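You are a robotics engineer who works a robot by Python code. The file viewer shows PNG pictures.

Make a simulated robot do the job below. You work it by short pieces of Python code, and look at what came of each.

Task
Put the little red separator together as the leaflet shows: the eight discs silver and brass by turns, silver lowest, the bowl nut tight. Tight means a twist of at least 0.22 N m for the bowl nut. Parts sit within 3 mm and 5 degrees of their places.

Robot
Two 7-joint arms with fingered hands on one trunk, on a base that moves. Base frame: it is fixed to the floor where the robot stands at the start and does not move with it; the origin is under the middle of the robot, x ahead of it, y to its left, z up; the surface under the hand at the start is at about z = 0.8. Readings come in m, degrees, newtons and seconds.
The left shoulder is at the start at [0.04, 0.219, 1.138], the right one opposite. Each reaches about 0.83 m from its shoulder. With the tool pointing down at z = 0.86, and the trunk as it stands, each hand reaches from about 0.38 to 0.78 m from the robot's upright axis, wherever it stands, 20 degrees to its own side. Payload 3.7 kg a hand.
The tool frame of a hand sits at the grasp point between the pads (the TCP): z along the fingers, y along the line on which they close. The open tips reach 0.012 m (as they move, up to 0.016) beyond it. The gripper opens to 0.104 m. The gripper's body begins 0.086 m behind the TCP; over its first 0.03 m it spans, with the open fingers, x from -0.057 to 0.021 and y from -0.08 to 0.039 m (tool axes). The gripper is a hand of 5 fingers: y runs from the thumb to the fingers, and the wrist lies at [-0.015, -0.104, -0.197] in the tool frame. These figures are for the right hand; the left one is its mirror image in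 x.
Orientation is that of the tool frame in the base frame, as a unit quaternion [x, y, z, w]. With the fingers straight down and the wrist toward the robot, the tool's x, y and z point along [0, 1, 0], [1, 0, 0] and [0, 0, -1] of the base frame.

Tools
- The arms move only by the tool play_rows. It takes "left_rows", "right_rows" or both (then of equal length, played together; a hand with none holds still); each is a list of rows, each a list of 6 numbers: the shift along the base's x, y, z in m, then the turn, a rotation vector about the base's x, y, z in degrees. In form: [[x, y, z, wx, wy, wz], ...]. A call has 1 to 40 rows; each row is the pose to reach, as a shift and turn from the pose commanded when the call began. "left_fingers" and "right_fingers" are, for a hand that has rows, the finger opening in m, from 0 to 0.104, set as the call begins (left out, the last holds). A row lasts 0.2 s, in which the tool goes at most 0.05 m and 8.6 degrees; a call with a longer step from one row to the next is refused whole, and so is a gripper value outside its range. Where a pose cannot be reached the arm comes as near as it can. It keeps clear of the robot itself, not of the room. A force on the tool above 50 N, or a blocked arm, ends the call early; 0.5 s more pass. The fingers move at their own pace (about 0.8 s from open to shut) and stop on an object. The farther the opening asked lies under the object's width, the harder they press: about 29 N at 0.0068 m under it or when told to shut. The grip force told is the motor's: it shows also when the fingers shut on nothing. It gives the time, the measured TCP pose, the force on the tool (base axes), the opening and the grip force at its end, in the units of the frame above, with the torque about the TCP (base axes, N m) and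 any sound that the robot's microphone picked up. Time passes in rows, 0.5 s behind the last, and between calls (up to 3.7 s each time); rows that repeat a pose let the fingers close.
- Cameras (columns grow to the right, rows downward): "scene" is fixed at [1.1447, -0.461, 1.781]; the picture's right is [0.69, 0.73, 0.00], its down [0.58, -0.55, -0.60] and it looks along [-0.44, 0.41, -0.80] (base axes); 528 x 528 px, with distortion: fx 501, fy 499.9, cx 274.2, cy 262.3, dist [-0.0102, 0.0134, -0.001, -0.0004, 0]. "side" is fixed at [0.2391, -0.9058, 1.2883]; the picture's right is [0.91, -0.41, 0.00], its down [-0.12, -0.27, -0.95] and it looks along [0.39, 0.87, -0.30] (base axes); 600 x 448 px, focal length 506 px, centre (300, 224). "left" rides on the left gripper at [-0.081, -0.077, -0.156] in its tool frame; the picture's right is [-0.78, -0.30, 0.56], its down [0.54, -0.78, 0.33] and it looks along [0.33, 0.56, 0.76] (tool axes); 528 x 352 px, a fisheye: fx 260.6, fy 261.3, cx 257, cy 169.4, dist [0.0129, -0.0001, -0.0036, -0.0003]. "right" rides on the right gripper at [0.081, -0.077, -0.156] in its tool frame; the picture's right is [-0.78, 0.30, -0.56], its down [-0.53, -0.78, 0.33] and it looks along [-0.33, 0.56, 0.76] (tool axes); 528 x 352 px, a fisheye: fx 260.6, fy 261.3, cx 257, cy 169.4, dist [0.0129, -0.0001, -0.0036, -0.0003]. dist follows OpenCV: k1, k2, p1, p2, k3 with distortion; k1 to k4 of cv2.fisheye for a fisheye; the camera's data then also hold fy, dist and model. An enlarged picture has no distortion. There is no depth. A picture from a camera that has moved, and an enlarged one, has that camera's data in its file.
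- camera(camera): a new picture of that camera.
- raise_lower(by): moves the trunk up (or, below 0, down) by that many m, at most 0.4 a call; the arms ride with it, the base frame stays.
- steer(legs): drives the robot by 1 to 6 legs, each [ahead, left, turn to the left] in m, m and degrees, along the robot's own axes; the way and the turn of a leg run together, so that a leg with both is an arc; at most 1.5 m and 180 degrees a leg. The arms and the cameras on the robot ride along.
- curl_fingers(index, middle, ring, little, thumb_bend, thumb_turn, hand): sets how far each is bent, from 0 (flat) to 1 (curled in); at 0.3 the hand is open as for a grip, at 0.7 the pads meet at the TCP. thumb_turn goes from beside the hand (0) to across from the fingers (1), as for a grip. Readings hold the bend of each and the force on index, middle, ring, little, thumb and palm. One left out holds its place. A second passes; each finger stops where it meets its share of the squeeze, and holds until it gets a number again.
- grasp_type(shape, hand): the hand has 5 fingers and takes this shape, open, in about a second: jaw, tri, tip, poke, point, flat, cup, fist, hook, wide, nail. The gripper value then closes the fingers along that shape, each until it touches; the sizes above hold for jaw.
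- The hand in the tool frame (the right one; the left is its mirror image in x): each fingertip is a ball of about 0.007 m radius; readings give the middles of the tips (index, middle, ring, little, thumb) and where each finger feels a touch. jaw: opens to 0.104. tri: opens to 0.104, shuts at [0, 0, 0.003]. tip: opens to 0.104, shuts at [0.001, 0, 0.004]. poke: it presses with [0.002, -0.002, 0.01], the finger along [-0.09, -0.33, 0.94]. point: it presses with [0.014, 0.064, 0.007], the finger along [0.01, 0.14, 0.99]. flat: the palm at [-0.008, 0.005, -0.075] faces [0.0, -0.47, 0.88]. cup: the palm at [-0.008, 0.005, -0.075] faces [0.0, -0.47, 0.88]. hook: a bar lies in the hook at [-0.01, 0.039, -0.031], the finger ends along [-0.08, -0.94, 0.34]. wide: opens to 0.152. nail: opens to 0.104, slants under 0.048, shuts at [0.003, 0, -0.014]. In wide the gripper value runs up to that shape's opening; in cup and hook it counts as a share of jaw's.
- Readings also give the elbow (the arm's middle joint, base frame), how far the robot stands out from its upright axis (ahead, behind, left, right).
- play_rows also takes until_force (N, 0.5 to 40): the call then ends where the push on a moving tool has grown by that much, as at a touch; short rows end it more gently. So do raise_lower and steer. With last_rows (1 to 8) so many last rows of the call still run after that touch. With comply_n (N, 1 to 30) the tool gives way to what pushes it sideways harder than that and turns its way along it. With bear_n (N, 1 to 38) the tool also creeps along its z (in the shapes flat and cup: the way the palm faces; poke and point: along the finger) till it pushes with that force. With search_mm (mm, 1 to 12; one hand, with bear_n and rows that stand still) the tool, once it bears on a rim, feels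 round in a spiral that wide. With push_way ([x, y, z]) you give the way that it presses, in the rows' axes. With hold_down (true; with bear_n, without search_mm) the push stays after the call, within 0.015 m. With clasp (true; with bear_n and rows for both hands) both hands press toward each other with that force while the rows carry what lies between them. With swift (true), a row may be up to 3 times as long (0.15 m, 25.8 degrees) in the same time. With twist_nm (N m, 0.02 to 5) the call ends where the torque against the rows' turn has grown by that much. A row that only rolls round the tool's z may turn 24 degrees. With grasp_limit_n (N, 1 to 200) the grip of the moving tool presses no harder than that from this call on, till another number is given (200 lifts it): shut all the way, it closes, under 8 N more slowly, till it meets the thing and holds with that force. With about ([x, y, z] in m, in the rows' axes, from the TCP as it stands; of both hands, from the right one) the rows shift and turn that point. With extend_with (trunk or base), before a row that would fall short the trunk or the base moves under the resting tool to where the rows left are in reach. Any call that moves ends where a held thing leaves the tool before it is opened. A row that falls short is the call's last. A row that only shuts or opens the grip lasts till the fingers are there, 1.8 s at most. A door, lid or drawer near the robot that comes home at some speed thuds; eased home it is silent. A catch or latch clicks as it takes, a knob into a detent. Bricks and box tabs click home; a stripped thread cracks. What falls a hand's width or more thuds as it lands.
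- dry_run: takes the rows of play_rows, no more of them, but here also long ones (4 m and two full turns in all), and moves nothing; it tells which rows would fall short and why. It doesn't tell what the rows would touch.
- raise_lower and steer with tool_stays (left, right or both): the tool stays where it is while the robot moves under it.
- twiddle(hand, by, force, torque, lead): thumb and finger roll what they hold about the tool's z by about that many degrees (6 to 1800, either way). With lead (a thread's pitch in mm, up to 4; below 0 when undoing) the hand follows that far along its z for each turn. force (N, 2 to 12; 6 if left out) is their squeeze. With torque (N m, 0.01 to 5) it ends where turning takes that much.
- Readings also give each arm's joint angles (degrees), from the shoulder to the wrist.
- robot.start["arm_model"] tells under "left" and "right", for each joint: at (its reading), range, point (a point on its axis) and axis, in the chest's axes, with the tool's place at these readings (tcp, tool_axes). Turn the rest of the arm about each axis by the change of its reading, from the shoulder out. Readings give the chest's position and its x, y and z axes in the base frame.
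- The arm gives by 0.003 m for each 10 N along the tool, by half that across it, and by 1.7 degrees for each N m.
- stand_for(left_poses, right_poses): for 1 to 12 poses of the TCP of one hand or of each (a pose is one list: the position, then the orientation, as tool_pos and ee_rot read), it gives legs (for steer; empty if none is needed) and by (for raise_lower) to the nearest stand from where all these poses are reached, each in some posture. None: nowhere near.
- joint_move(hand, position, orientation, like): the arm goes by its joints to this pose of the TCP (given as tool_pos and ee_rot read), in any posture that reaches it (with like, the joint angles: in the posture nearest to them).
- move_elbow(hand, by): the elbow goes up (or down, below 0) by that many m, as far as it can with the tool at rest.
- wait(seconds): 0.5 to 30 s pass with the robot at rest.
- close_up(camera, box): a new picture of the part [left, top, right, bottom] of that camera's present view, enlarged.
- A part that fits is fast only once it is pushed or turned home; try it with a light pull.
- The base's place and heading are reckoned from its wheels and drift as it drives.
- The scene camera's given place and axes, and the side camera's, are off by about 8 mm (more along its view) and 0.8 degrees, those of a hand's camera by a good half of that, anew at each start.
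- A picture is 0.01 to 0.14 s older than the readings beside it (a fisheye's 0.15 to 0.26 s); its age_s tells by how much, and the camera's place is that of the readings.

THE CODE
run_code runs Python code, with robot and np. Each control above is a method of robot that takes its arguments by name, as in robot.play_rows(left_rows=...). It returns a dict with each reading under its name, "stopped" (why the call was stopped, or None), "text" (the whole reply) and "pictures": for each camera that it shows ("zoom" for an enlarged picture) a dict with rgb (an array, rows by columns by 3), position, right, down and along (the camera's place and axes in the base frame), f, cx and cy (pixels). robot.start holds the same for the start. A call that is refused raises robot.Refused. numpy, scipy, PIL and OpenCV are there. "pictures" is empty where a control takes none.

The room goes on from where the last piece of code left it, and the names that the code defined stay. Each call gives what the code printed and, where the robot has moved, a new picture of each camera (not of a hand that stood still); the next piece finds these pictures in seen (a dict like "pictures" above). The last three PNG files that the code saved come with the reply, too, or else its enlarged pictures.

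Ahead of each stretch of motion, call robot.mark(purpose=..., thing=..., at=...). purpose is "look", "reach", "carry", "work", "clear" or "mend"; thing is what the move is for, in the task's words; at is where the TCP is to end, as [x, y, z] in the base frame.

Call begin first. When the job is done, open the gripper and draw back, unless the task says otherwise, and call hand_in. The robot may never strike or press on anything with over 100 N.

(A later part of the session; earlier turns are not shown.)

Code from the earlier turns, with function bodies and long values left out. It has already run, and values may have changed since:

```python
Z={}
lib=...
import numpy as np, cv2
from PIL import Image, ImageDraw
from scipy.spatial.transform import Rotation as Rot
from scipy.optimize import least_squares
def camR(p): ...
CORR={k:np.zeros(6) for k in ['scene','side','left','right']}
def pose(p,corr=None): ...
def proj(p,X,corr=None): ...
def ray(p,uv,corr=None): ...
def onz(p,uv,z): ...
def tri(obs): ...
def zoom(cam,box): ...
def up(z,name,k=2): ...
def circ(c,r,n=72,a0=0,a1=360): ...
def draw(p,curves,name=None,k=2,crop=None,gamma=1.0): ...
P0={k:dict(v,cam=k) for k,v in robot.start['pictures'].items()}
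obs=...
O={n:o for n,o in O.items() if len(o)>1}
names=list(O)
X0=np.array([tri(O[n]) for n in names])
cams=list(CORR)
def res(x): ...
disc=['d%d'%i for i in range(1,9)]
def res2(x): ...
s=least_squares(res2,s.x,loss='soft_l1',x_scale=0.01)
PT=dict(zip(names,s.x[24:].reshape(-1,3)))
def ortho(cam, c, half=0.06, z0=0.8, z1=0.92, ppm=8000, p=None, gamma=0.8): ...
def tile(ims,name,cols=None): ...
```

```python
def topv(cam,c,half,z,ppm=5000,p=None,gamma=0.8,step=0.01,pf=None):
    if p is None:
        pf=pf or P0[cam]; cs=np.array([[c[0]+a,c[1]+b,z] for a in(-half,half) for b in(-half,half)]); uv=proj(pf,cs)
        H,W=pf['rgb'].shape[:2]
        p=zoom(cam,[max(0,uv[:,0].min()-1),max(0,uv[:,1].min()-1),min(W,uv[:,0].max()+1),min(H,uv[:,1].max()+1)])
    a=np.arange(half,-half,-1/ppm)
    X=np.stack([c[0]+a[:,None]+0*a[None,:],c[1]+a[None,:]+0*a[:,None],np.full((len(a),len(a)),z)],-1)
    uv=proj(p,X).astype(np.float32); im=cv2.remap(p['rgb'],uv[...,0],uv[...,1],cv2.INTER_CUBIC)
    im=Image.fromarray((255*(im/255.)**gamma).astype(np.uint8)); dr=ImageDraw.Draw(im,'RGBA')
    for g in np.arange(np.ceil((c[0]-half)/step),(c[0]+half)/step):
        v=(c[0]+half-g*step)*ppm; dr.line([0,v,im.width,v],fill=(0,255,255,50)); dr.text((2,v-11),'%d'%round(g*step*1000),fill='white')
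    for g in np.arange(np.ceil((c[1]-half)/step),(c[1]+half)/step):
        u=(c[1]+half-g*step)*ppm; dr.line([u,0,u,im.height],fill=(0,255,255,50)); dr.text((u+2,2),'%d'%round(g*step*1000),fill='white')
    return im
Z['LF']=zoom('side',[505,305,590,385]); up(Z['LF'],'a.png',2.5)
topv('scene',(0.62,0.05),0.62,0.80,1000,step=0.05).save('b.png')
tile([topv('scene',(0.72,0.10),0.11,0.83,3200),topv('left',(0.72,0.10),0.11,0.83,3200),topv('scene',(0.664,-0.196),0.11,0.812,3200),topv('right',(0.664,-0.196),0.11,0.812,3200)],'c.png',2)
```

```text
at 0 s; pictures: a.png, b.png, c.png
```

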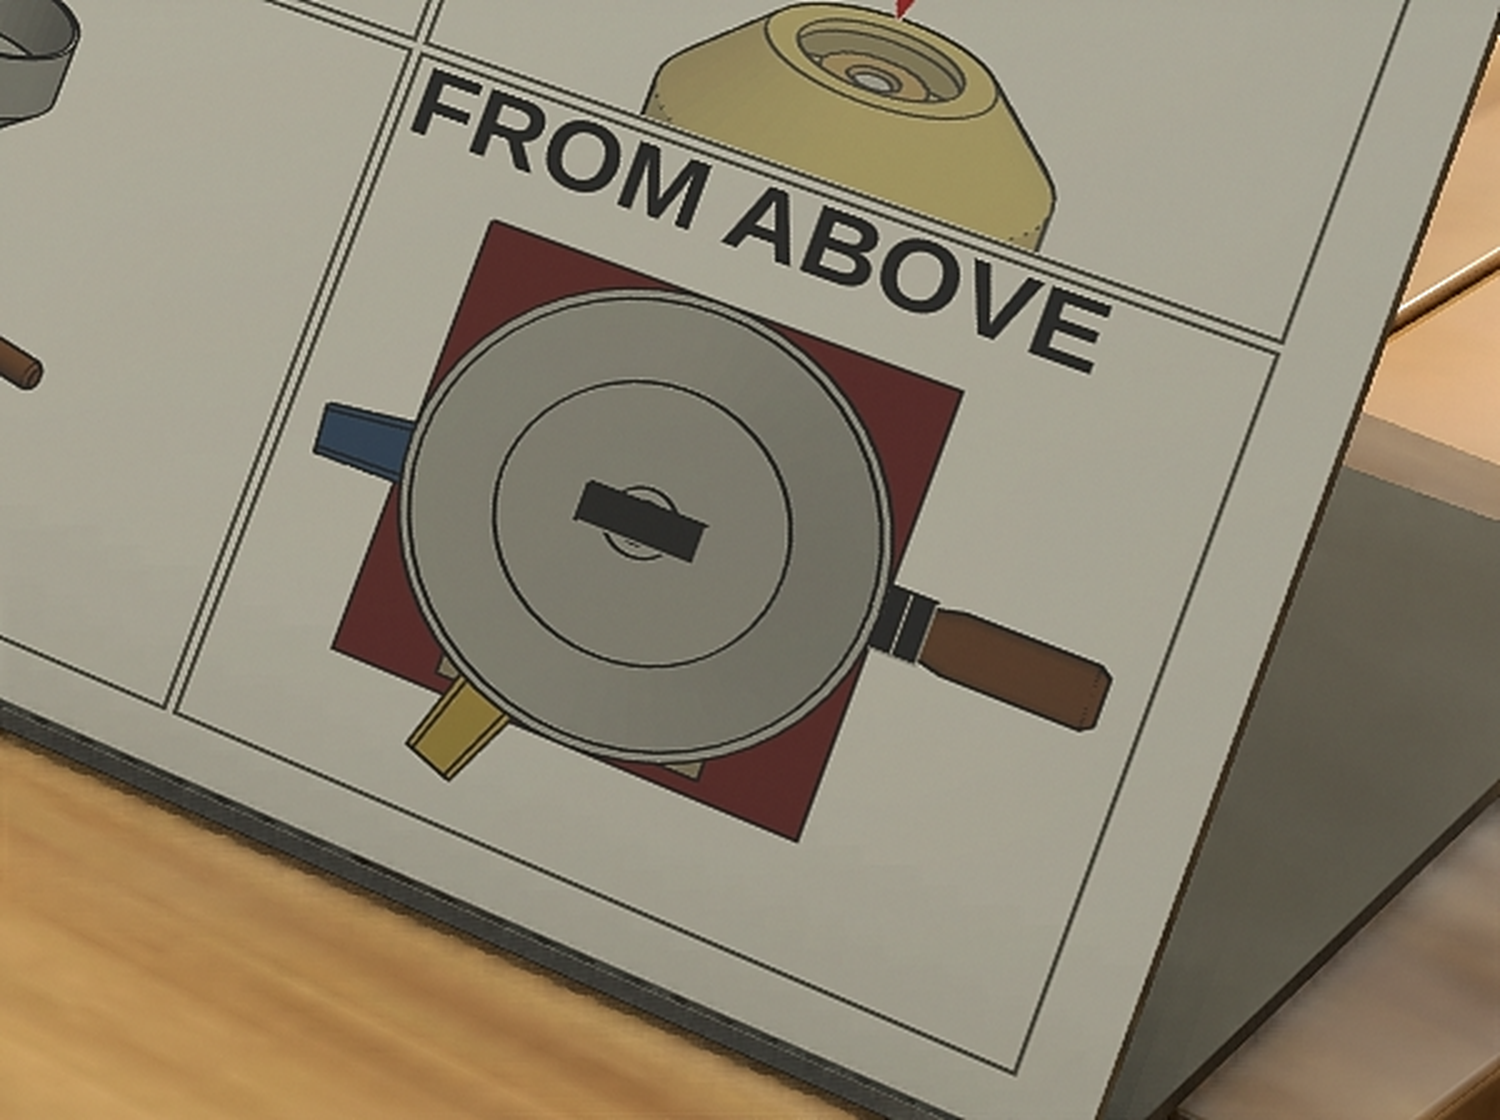

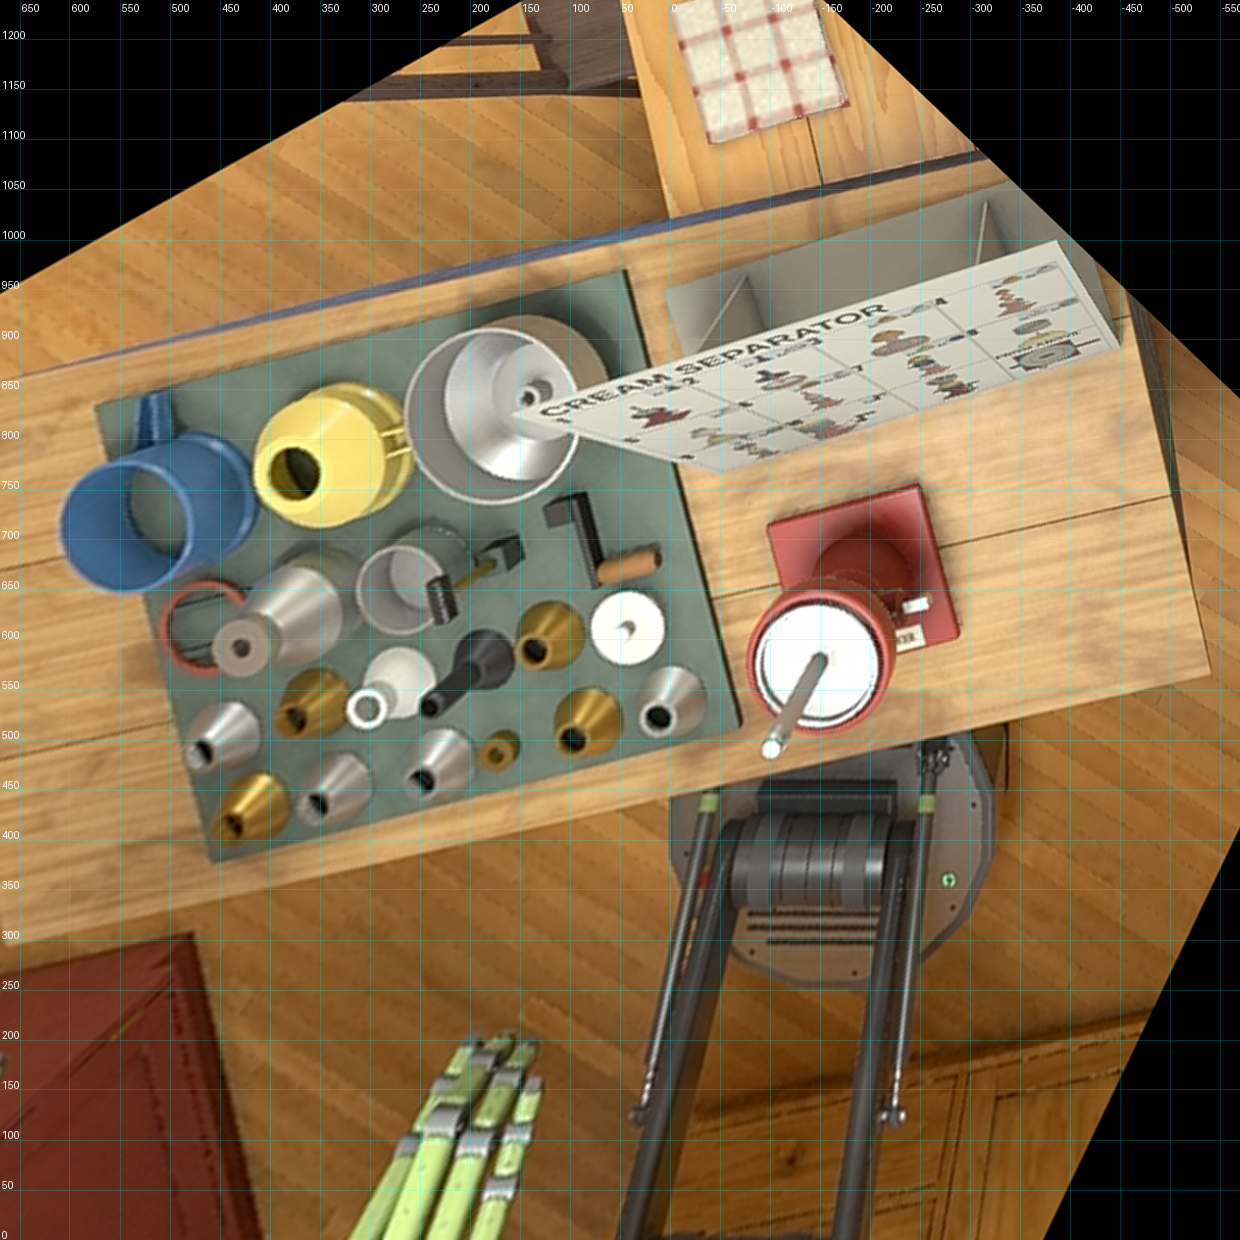

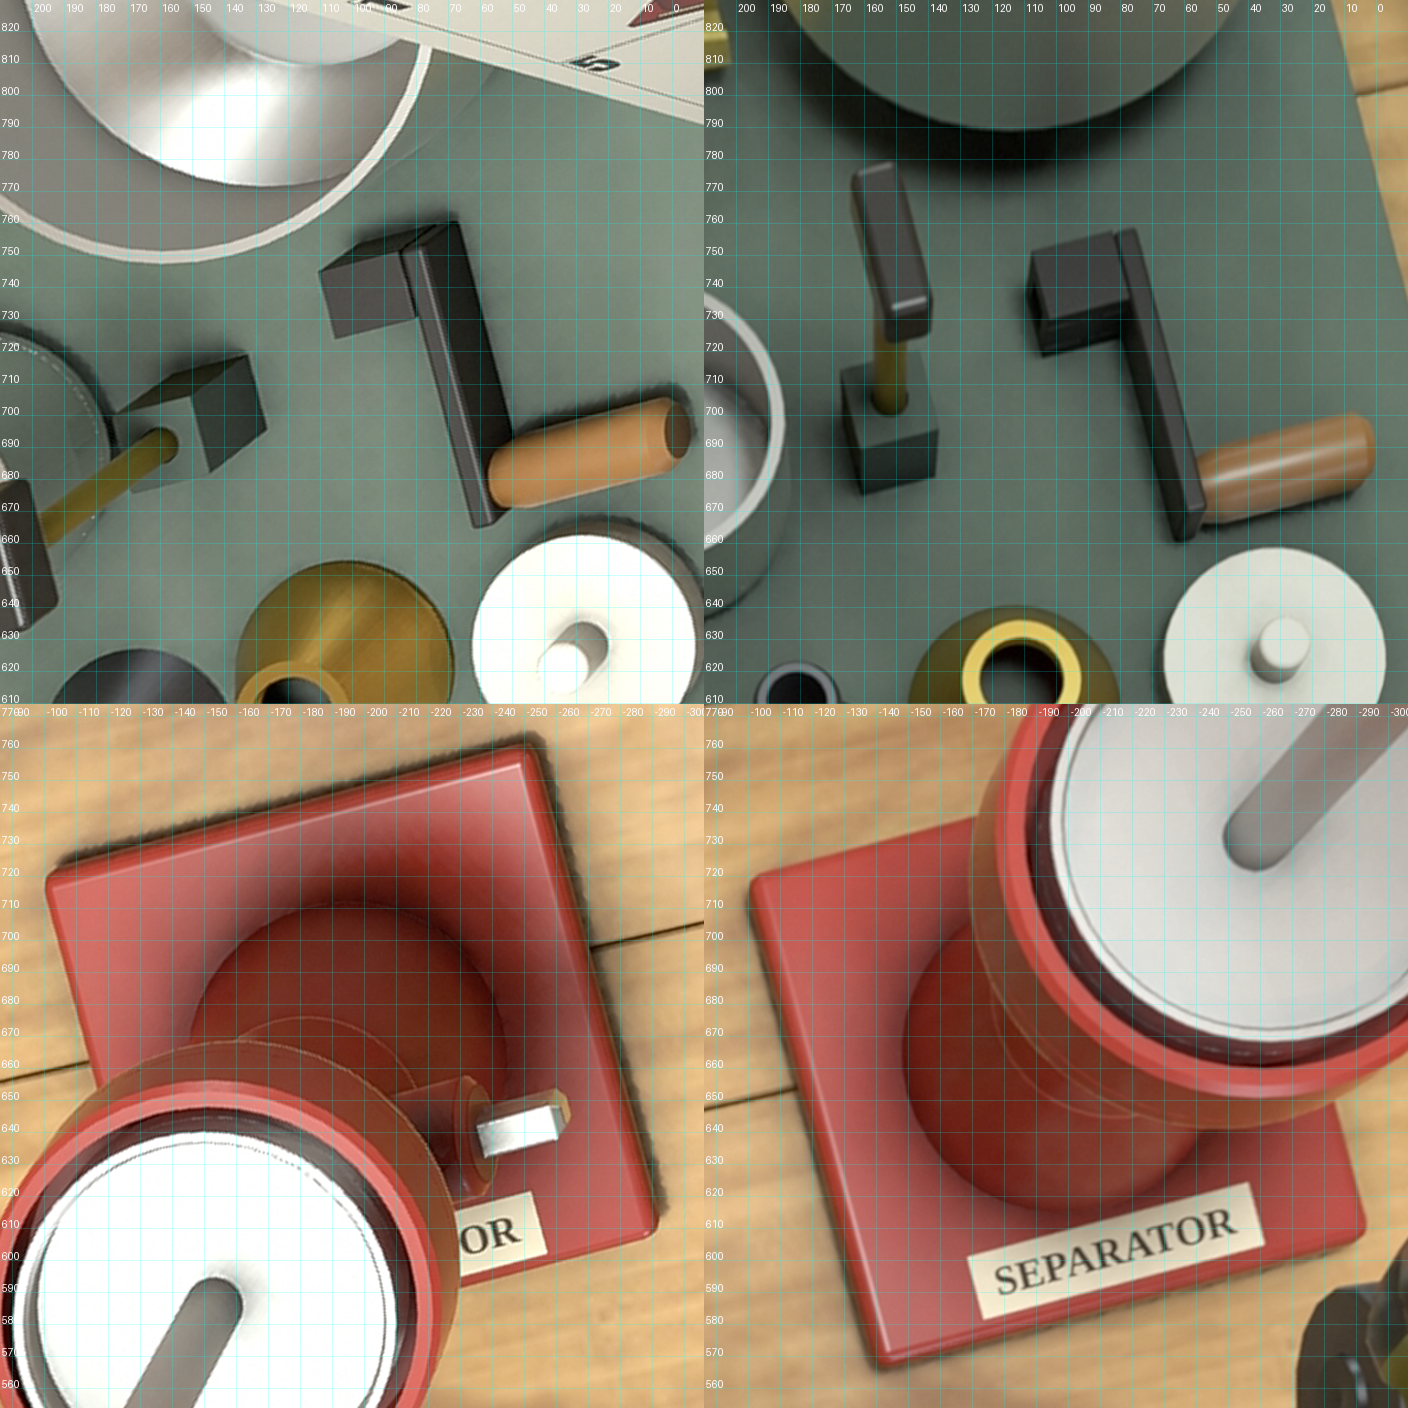

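```python
src=np.float32([(494,220),(963,391),(798,842),(332,648)]); dst=np.float32([(1,1),(1,-1),(-1,-1),(-1,1)])*0.078
H=cv2.getPerspectiveTransform(src,dst)
def h(*p): return cv2.perspectiveTransform(np.float32([p]),H)[0]
for n,pp in dict(blue=[(329,403),(314,450)],yel=[(406,743),(449,779)],tap=[(589,480),(708,525),(693,563),(574,519)],crank=[(897,586),(871,648),(938,600),(915,661),(1111,675),(1092,728)]).items():
    q=h(*pp); m=q.mean(0); print(n,q.round(4).tolist(),np.degrees(np.arctan2(m[1],m[0])).round(1))
# tank, tap, crank, shaft
def T2(*o):
    ob=[(Z[v],(np.array(uv)+0.5)/k-0.5) for v,k,uv in o]; X=tri(ob); return X
print('tap top',T2(('S1',2,(738,594)),('D2',2,(487,233)),('L2',2.4,(626,520))).round(4))
print('tap hole',T2(('S1',2,(717,720)),('D2',2,(488,442)),('L2',2.4,(668,590))).round(4))
print('handle end',T2(('S1',2,(432,961)),('D2',2,(668,663))).round(4))
print('shaft end',T2(('S3',2,(265,815)),('D3',2,(737,623))).round(4))
print('leaflet top-left',tri([(Z['S2'],(347/2,814/2)),(P0['side'],(419,173))]).round(3))
print('leaflet top-right',tri([(P0['scene'],(239,525)),(P0['right'],(333,100))]).round(3))
a=topv('left',(0.1,0.0),0.45,0.25,1400,p=P0['left'],step=0.05); b=topv('scene',(0.1,0.0),0.45,0.25,1400,p=P0['scene'],step=0.05)
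tile([a,b],'a.png')
tile([ortho('side',PT['tankh'],0.1,0.78,0.92,3500),ortho('left',PT['tankh'],0.1,0.76,0.96,3500),ortho('scene',PT['tankh'],0.1,0.76,0.96,3500),ortho('right',PT['tankh'],0.1,0.76,0.96,3500)],'b.png',2)
tile([topv('left',(0.79,0.26),0.12,0.825,2900),topv('right',(0.79,0.26),0.12,0.825,2900),topv('scene',(0.77,0.46),0.12,0.825,2900),topv('scene',(0.79,0.26),0.12,0.825,2900)],'c.png',2)
```

```text
blue [[-0.0010000000474974513, 0.10750000178813934], [-0.017899999395012856, 0.10660000145435333]] 95.0
yel [[-0.09780000150203705, 0.04500000178813934], [-0.10320000350475311, 0.028300000354647636]] 160.0
tap [[0.0066999997943639755, 0.019999999552965164], [0.007000000216066837, -0.019600000232458115], [-0.006500000134110451, -0.019300000742077827], [-0.007300000172108412, 0.020099999383091927]] 92.7
crank [[0.01080000028014183, -0.0794999971985817], [-0.011099999770522118, -0.07859999686479568], [0.011300000362098217, -0.09229999780654907], [-0.009800000116229057, -0.09210000187158585], [0.008899999782443047, -0.14659999310970306], [-0.008999999612569809, -0.14669999480247498]] -89.9
tap top [0.6977 0.1512 0.9181]
tap hole [0.6977 0.1518 0.8426]
handle end [0.6926 0.0022 0.8233]
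shaft end [ 0.6857 -0.2764  0.8879]
leaflet top-left [ 0.913 -0.009  1.065]
leaflet top-right [ 1.045 -0.36   1.022]
at 0 s; pictures: b.png, c.png
```

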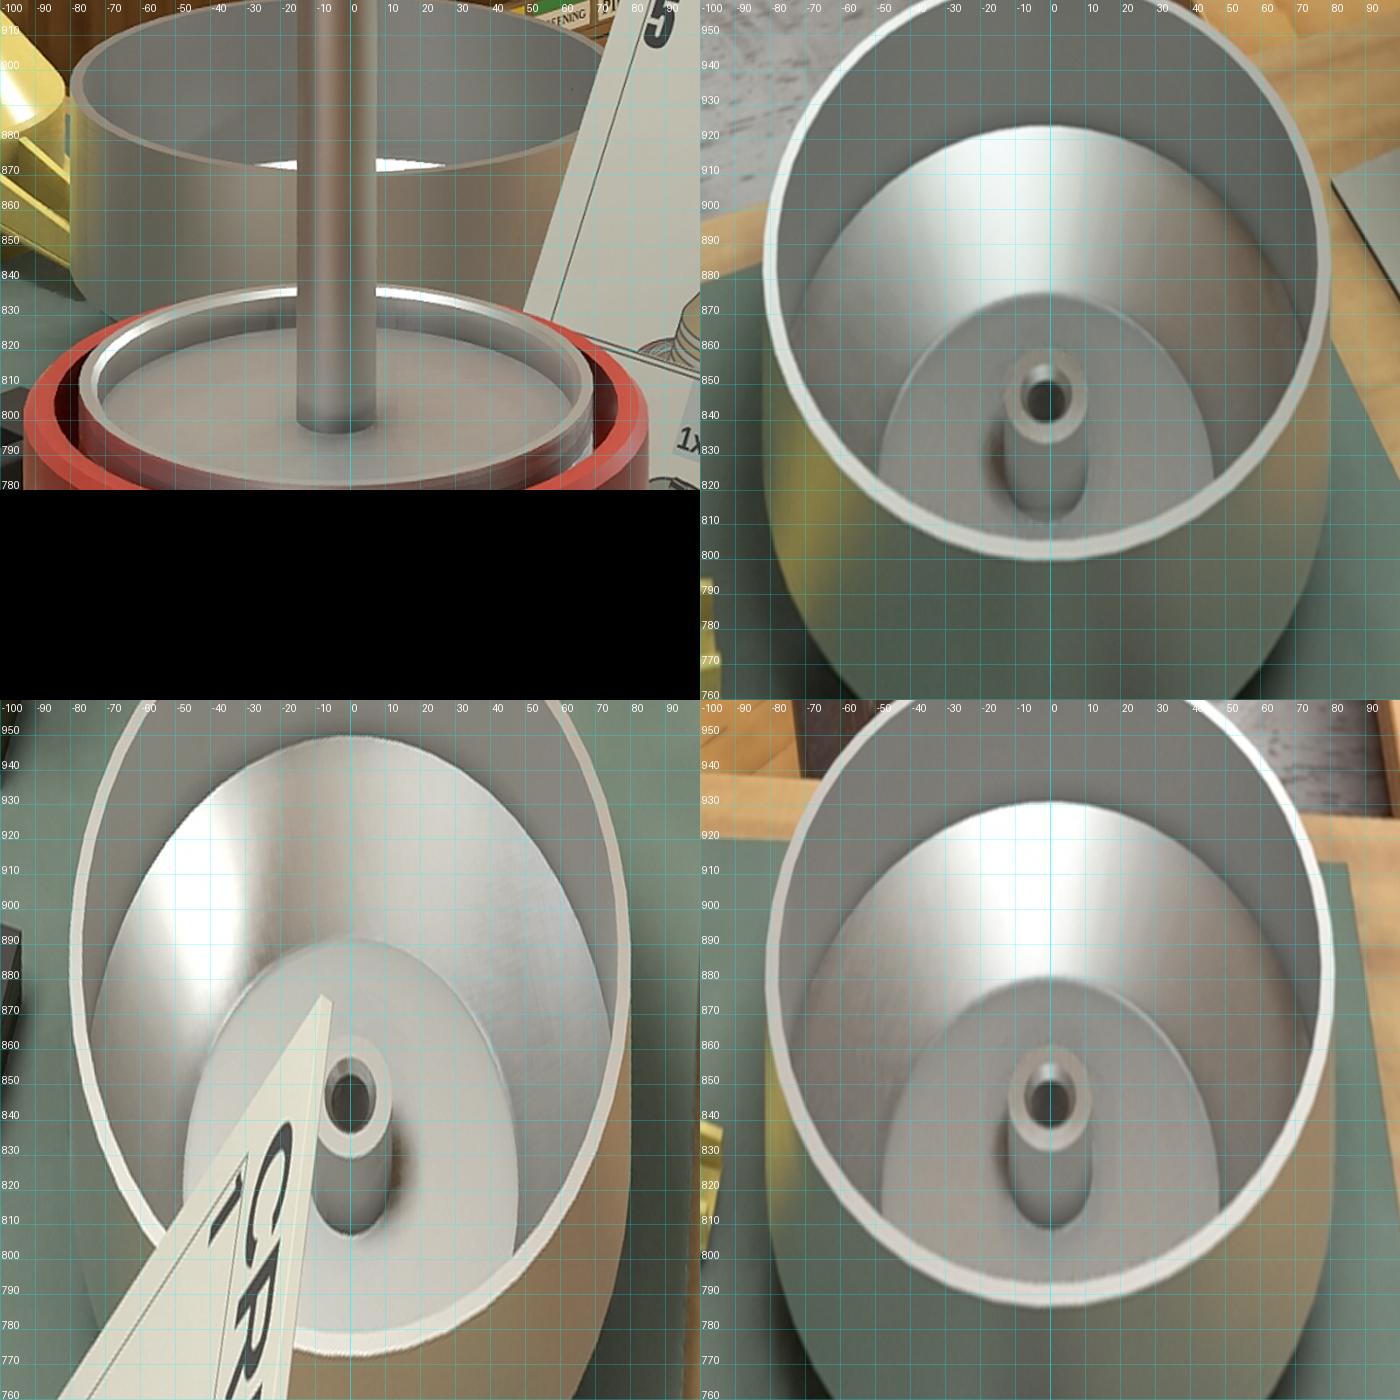

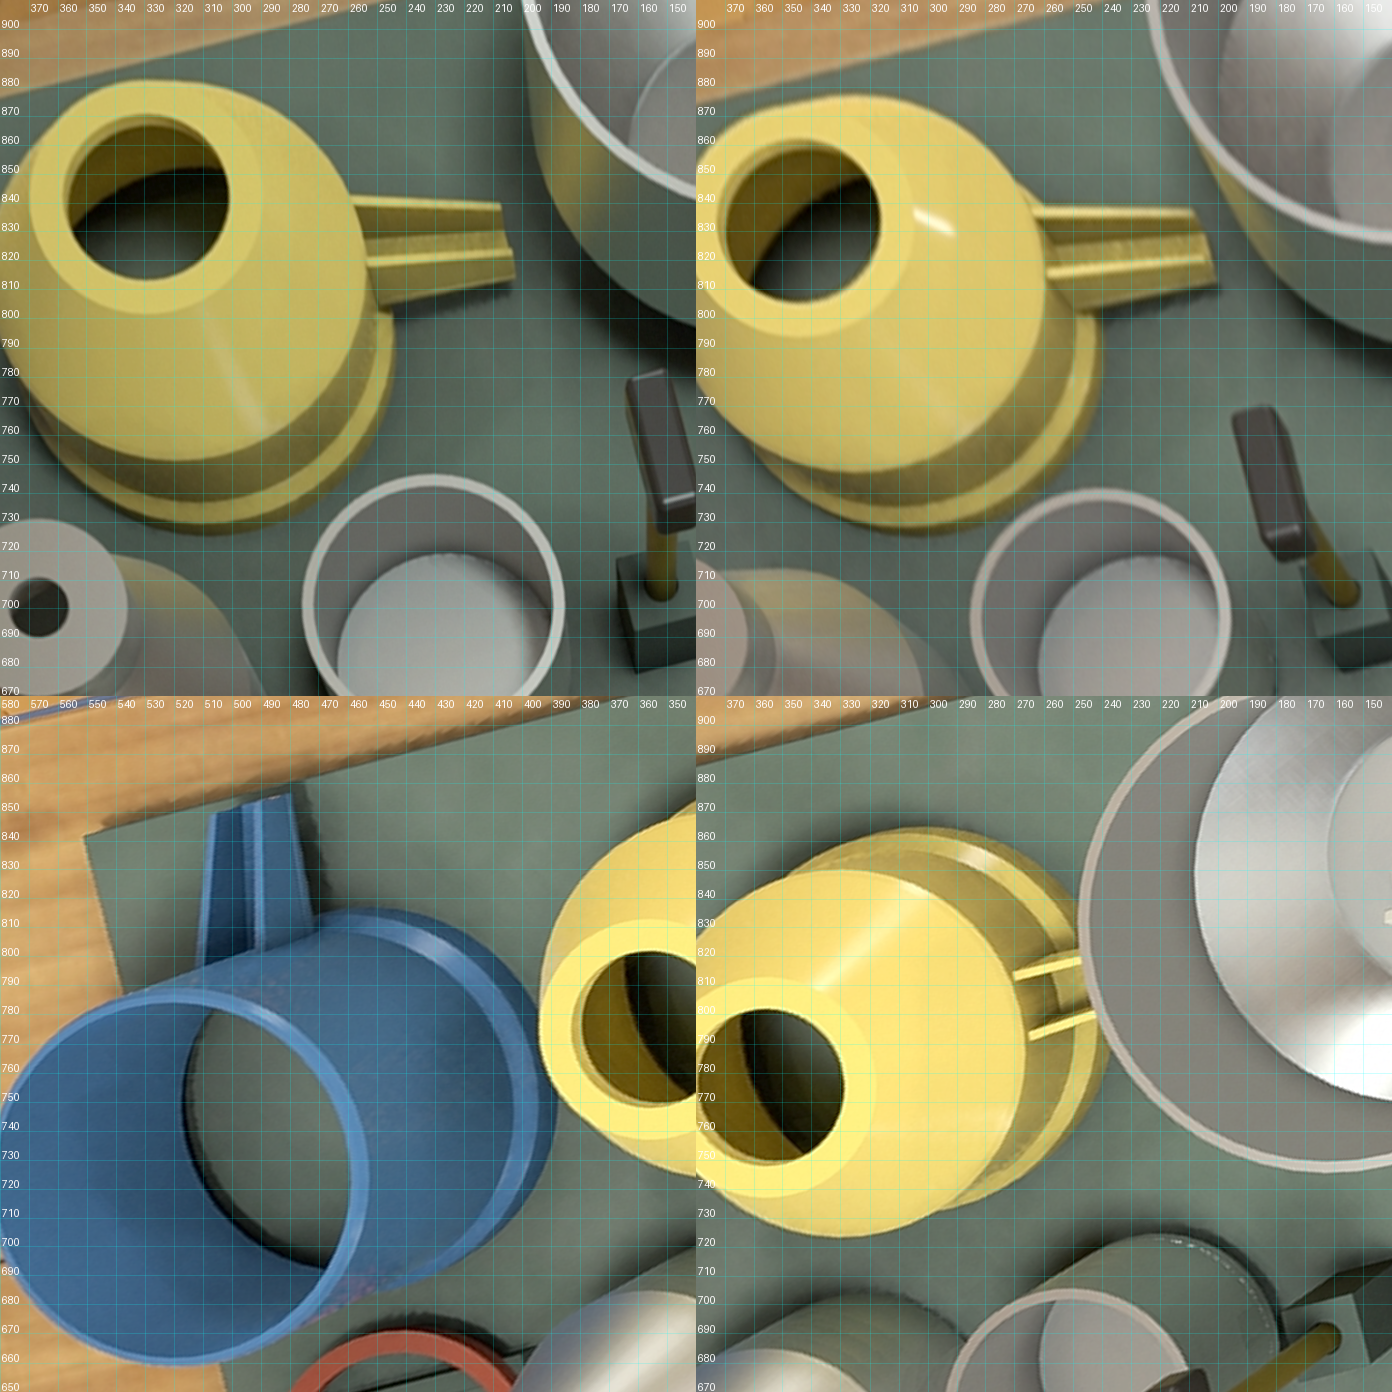

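View /workdir/runs/start0/a.png

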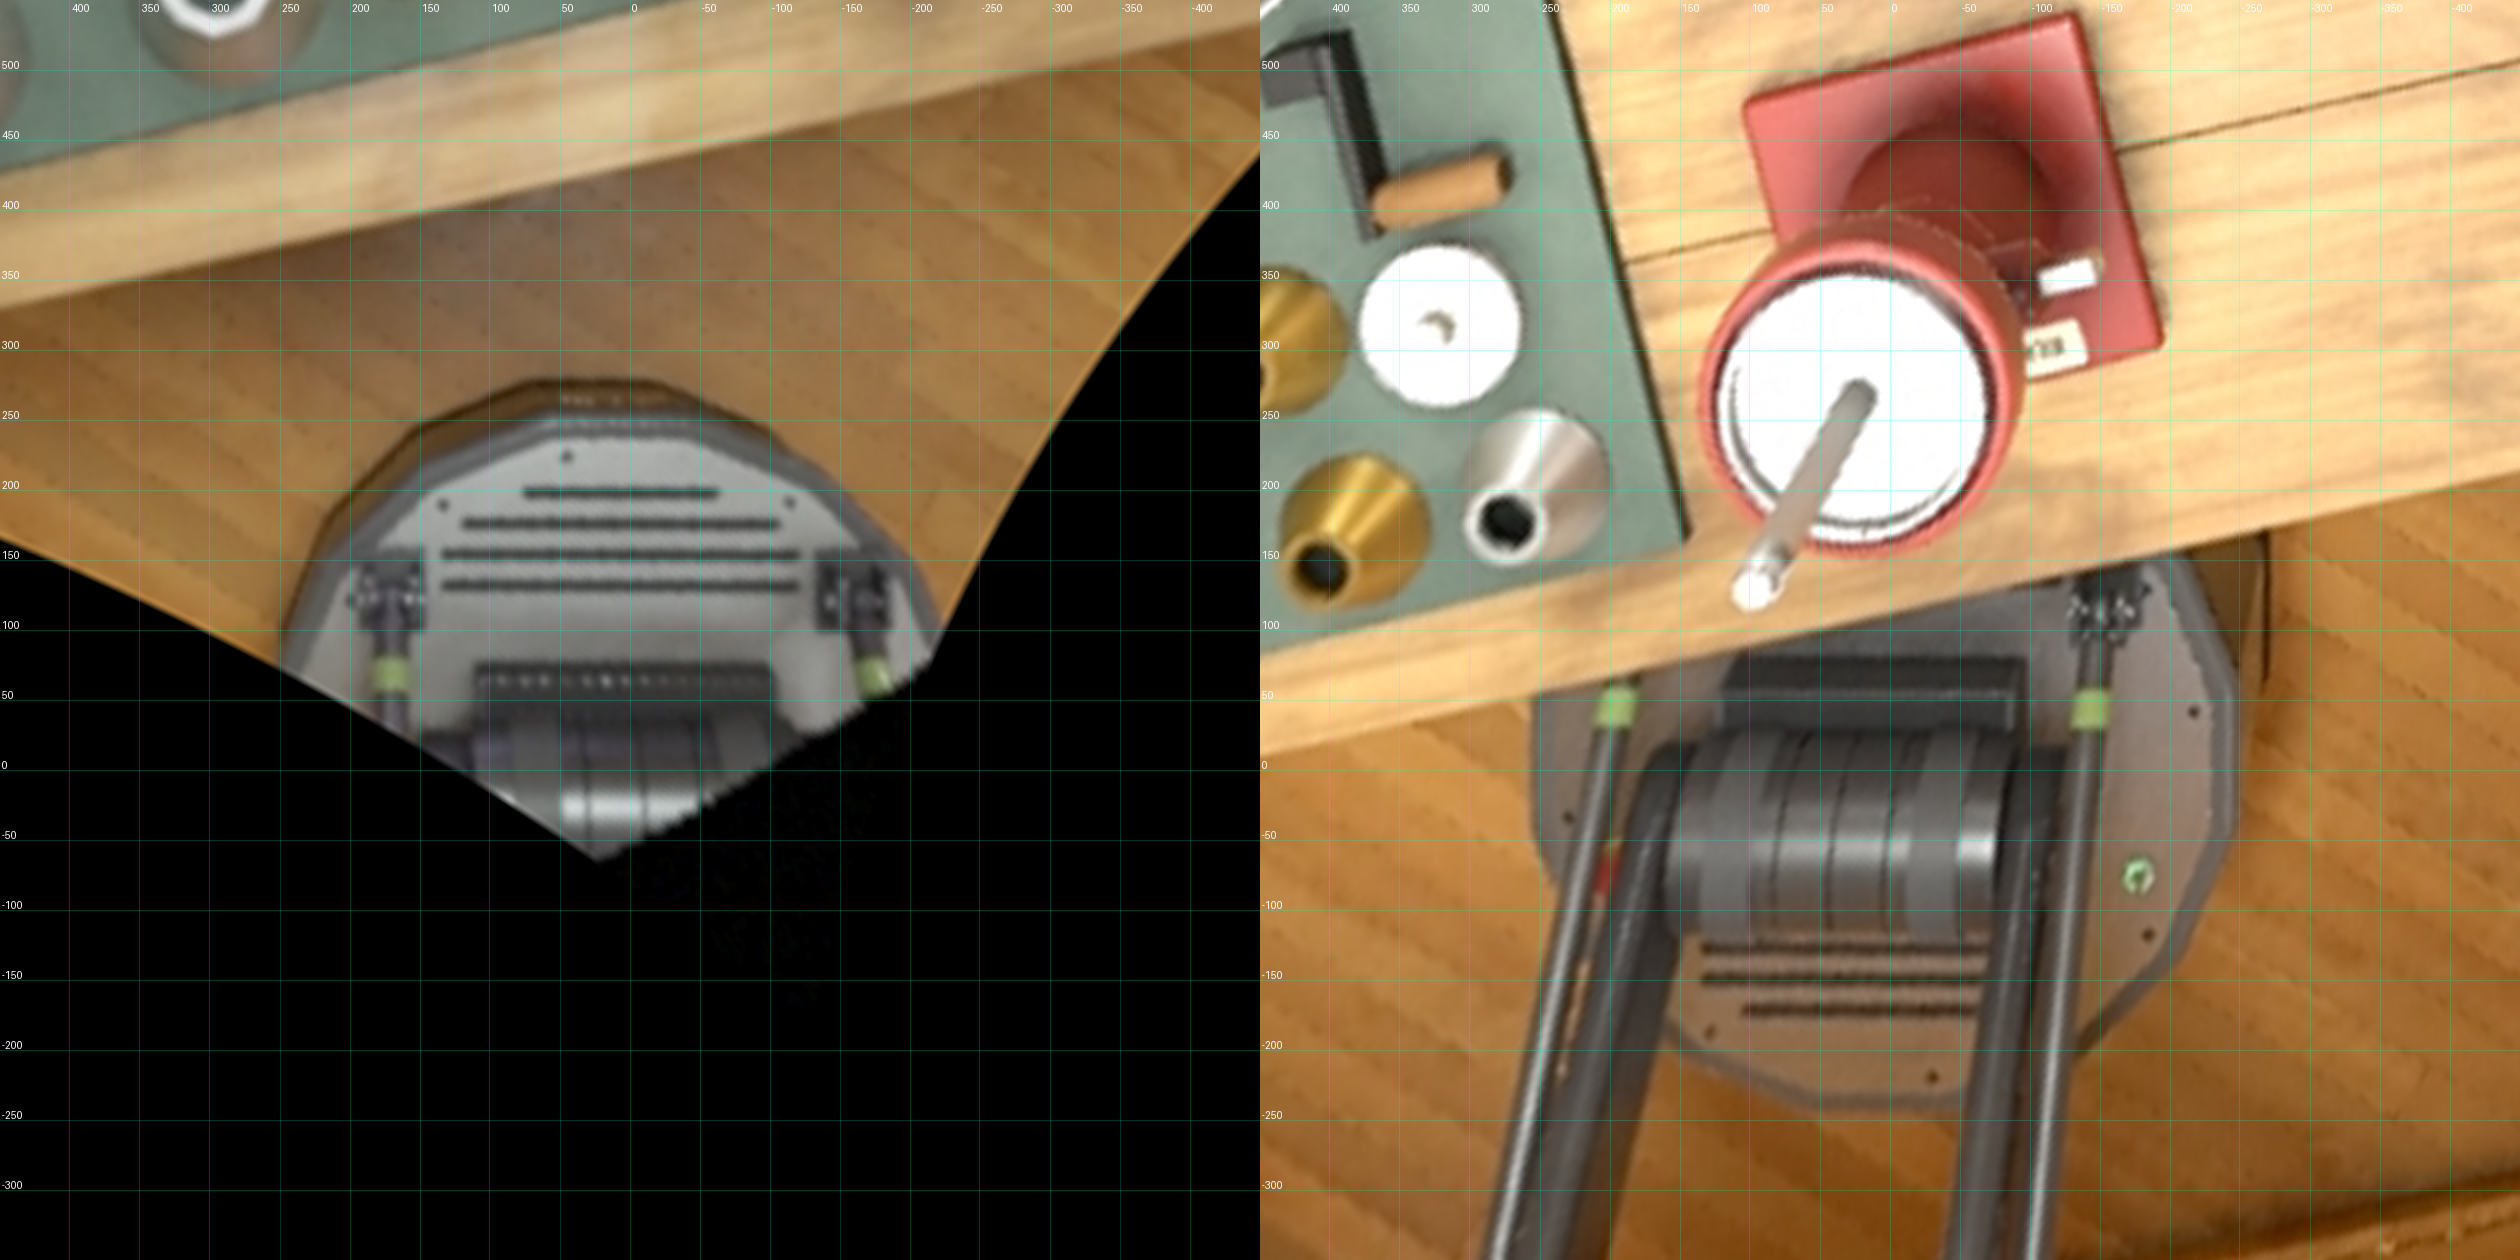

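```python
lib2=r'''
AM=robot.start['arm_model']
def fk(hand,q,full=False):
    m=AM[hand]; R=np.eye(3); t=np.zeros(3); pts=[]
    for i in range(7):
        ax=np.array(m['axis'][i]); ax=ax/np.linalg.norm(ax); p=np.array(m['point'][i])
        pts.append(R@p+t)
        Ri=Rot.from_rotvec(ax*np.radians(q[i]-m['at'][i])).as_matrix()
        t=R@(p-Ri@p)+t; R=R@Ri
    T=np.array(m['tool_axes']).T; u,s_,vt=np.linalg.svd(T); T=u@vt
    if full: return R@np.array(m['tcp'])+t,R@T,np.array(pts)
    return R@np.array(m['tcp'])+t,R@T
def Rz(a): return Rot.from_euler('z',a,degrees=True).as_matrix()
def Ry(a): return Rot.from_euler('y',a,degrees=True).as_matrix()
def Rx(a): return Rot.from_euler('x',a,degrees=True).as_matrix()
R0=np.array([[0,1,0],[1,0,0],[0,0,-1.]])
def ori(hand,yaw=0,lean=0,pitch=0):
    # yaw: heading of the tool's y; lean>0: the hand's body leans to its little-finger side; pitch>0: fingers point forward
    s=1 if hand=='right' else -1
    return Rz(yaw)@Rx(s*lean)@Ry(-pitch)@R0
def ik(hand,p,R,stand=(0,0,0,1.1367),q0=None,margin=5,reg=0.0003):
    Rc=Rz(stand[2]); pc=Rc.T@(np.array(p)-np.array([stand[0],stand[1],stand[3]])); Rt=Rc.T@R
    rg=np.array(AM[hand]['range']); lo=rg[:,0]+margin; hi=rg[:,1]-margin
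    q0=np.clip(np.array(AM[hand]['at'] if q0 is None else q0,float),lo+.1,hi-.1)
    def f(q):
        a,b=fk(hand,q); return np.r_[(a-pc)*10,Rot.from_matrix(b@Rt.T).as_rotvec()*2,reg*0.1*(q-q0)]
    s=least_squares(f,q0,bounds=(lo,hi),x_scale=30,max_nfev=60)
    return s.x,np.linalg.norm(s.fun[:3])/10,np.degrees(np.linalg.norm(s.fun[3:6])/2)
'''
open('lib2.py','w').write(lib2); exec(lib2)
print(ori('right',0,30).round(2)); print(ori('left',0,30).round(2)); print(ori('right',0,0,20).round(2))
z=zoom('side',[150,0,330,130]); up(z,'a.png',2.2)
z=zoom('scene',[120,40,250,170]); up(z,'b.png',2)
z=zoom('scene',[255,0,355,100]); up(z,'c.png',2)
```

```text
[[ 0.    1.    0.  ]
 [ 0.87  0.    0.5 ]
 [ 0.5   0.   -0.87]]
[[ 0.    1.    0.  ]
 [ 0.87  0.   -0.5 ]
 [-0.5   0.   -0.87]]
[[ 0.    0.94  0.34]
 [ 1.    0.    0.  ]
 [ 0.    0.34 -0.94]]
at 0 s; pictures: a.png, b.png, c.png
```

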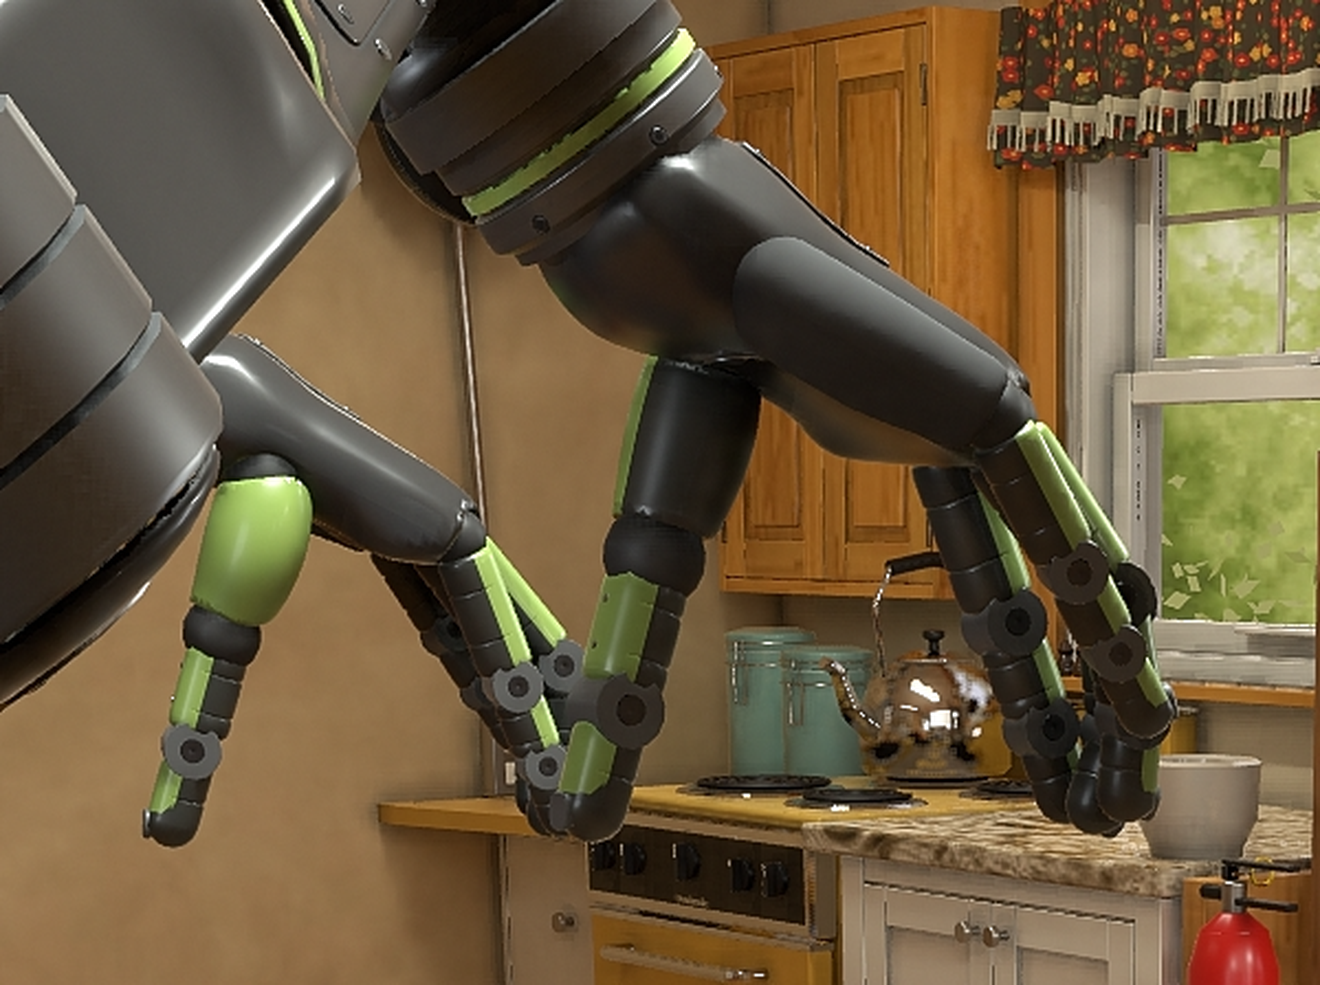

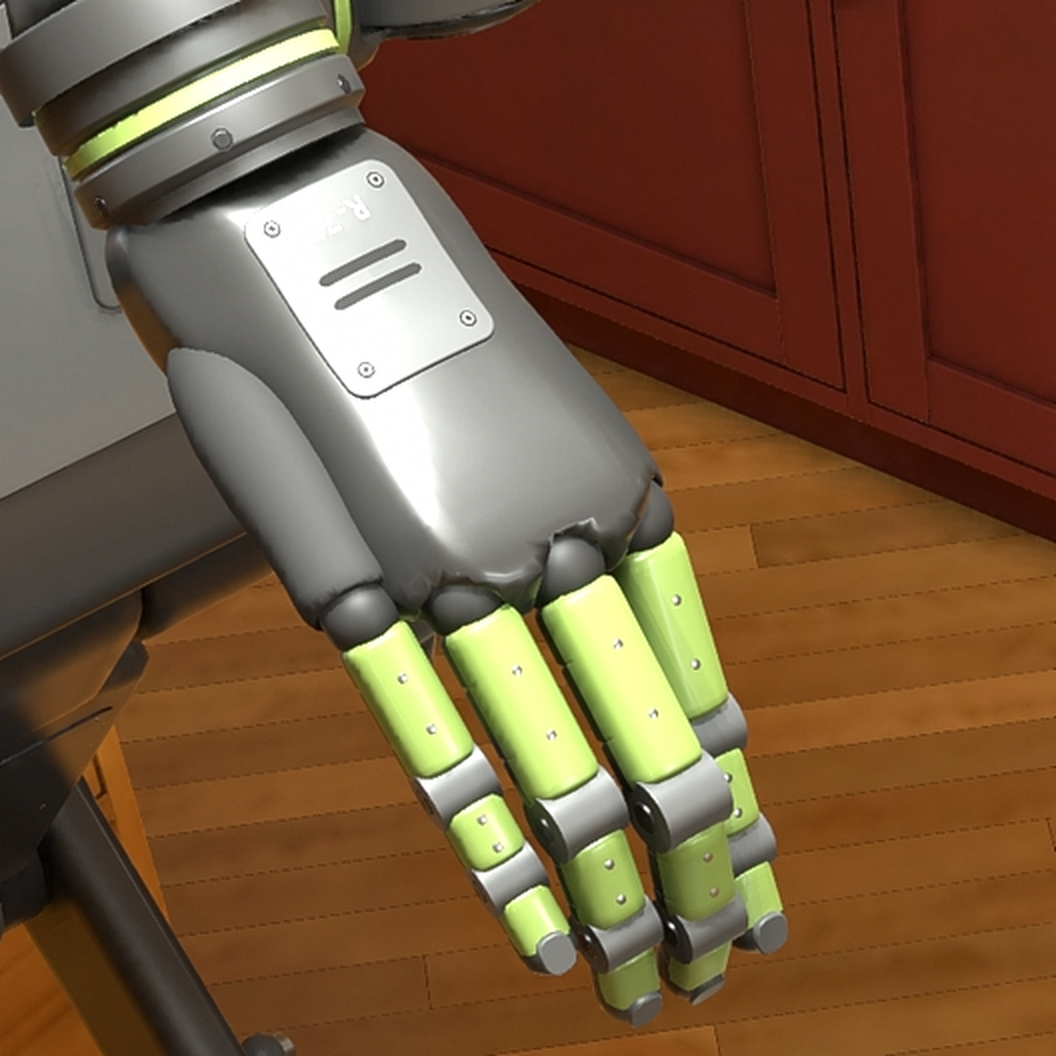

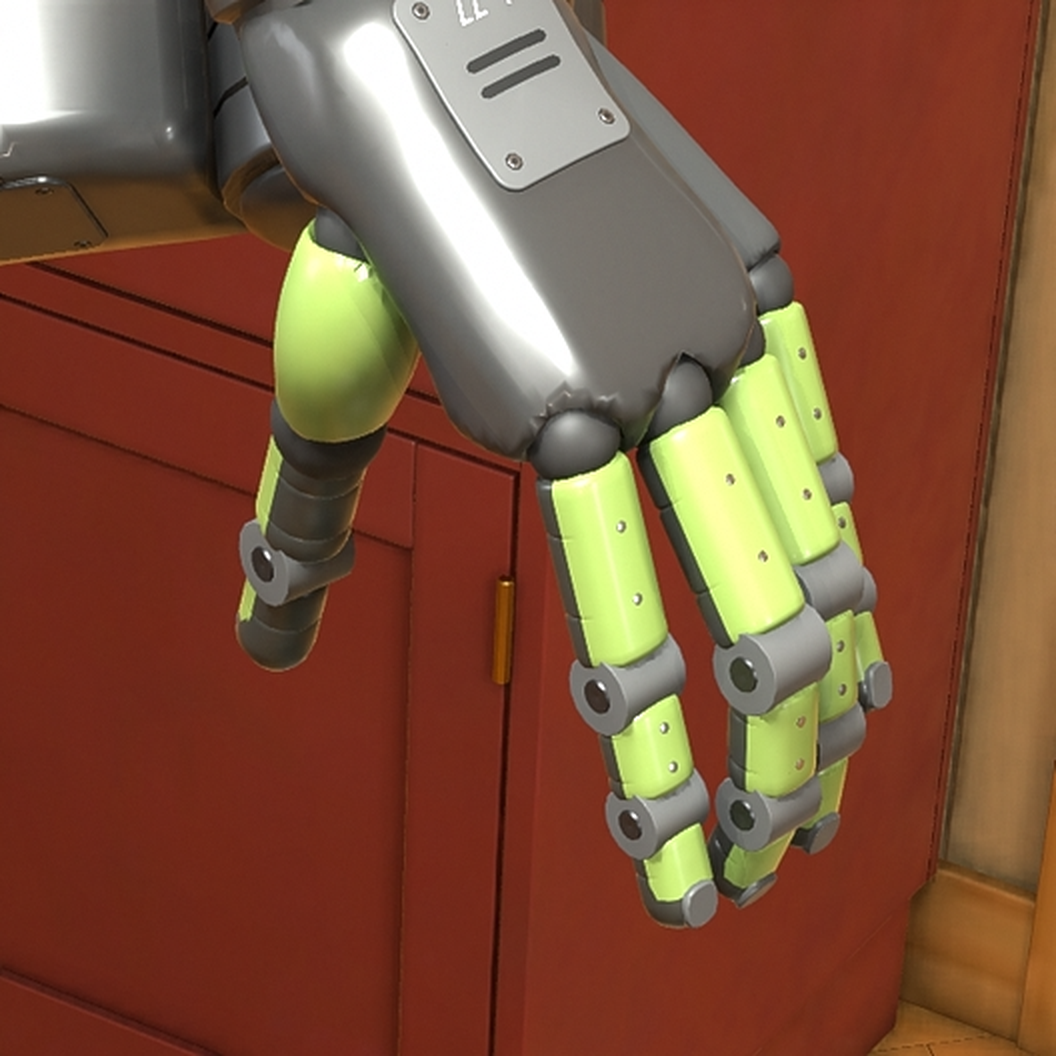

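```python
SP=np.array([0.6641,-0.1958]); MY=14.4
def feas(hand,p,R,stand,seeds):
    best=None
    for q0 in seeds:
        q,ep,er=ik(hand,p,R,stand,q0)
        e=ep*1000+er
        if best is None or e<best[0]: best=(e,q)
        if e<0.3: break
    return best
seedsL=[AM['left']['at'],[60,30,-50,70,70,-70,40]]
seedsR=[AM['right']['at'],[60,30,-50,70,-100,70,-120]]
import time
t0=time.time()
for stand in [(0,0,0,1.137),(0.11,0,0,1.137),(0.12,-0.02,0,1.2),(0.11,0.03,-10,1.2),(0.13,-0.08,10,1.2)]:
    print('stand',stand)
    for n,p,lean in [('ring',(0.624,0.445,0.82),30),('d1',(0.441,0.404,0.83),30),('d8',(0.547,-0.008,0.83),30),('blue',(0.748,0.463,0.87),0),('yel',(0.796,0.31,0.84),0),('tank',(0.856,0.115,0.835),0),('sp lo',(*SP,0.965),30),('sp hi',(*SP,1.11),30),('sp nut',(*SP,1.06),0),('sp tank',(*SP,1.16),0),('sp tap',(*SP,1.27),0)]:
        ok=[]
        for yaw in range(-120,121,15):
            e,q=feas('left',p,ori('left',yaw,lean),stand,seedsL[:1])
            if e<0.5: ok.append(yaw)
        print('  ',n,ok)
print(time.time()-t0)
```

```text
stand (0, 0, 0, 1.137)
   ring [0, 15, 30, 45, 60, 75, 90, 105, 120]
   d1 [-90, -75, -60, -45, -30, -15, 0, 15, 30, 45, 60, 75, 90, 105]
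   d8 [-60, -45, -30, -15, 0, 15, 30, 45, 60, 75]
   blue []
   yel []
   tank []
   sp lo [0]
   sp hi []
   sp nut []
   sp tank []
   sp tap []
stand (0.11, 0, 0, 1.137)
   ring [-30, -15, 0, 15, 30, 45, 60, 75, 90, 105, 120]
   d1 [-120, -105, -90, -75, -60, -45, -30, -15, 0, 15, 30, 45, 60]
   d8 [-120, -105, -90, -75, -60, -45, -30, -15, 0, 15, 30, 45]
   blue [-30, -15, 0, 15, 30, 45, 60, 75, 90]
   yel [-30, -15, 0, 15, 30, 45, 60]
   tank []
   sp lo [-45, -30, -15, 0, 15, 30]
   sp hi [-45, -30, -15, 0, 15, 30]
   sp nut [-75, -60, -45, -30, -15]
   sp tank []
   sp tap []
stand (0.12, -0.02, 0, 1.2)
   ring [-15, 0, 15, 30, 45, 60, 75, 90, 105, 120]
   d1 [-120, -105, -90, -75, -60, -45, -30, -15, 0, 15, 30, 45, 60, 75, 90, 105]
   d8 [-120, -105, -90, -75, -60, -45, -30, -15, 0, 15, 30, 45, 60, 75]
   blue [-15, 0, 15, 30, 45, 60, 75]
   yel [-30, -15, 0, 15, 30, 45, 60]
   tank []
   sp lo [-60, -45, -30, -15, 0, 15, 30, 45]
   sp hi [-60, -45, -30, -15, 0, 15, 30, 45]
   sp nut [-90, -75, -60, -45, -30, -15, 0]
   sp tank [-75, -60, -45, -30, -15]
   sp tap [-45]
stand (0.11, 0.03, -10, 1.2)
   ring [-45, -30, -15, 0, 15, 30, 45, 60, 75, 90, 105, 120]
   d1 [-120, -105, -90, -75, -60, -45, -30, -15, 0, 15, 30, 45, 60]
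   d8 [-120, -105, -90, -75, -60, -45, -30, -15, 0, 15, 30, 45, 60, 75]
   blue [-45, -30, -15, 0, 15, 30, 45, 60, 75, 90, 105]
   yel [-45, -30, -15, 0, 15, 30, 45, 60, 75]
   tank [-15, 0, 15]
   sp lo [-60, -45, -30, -15, 0, 15, 30, 45]
   sp hi [-60, -45, -30, -15, 0, 15, 30, 45]
   sp nut [-90, -75, -60, -45, -30, -15, 0]
   sp tank [-75, -60, -45, -30, -15, 0]
   sp tap [-45, -30]
stand (0.13, -0.08, 10, 1.2)
   ring [0, 15, 30, 45, 60, 75, 90, 105, 120]
   d1 [-120, -105, -90, -75, -60, -45, -30, -15, 0, 15, 30, 45, 60, 75, 90, 105, 120]
   d8 [-105, -90, -75, -60, -45, -30, -15, 0, 15, 30, 45, 60, 75, 90]
   blue [30, 45]
   yel [15, 30]
   tank []
   sp lo [-45, -30, -15, 0, 15, 30, 45]
   sp hi [-45, -30, -15, 0, 15, 30, 45]
   sp nut [-75, -60, -45, -30, -15, 0]
   sp tank [-75, -60, -45, -30, -15, 0]
   sp tap [-30]
155.773916721344
at 0 s; pictures: none, as the robot has not moved
```

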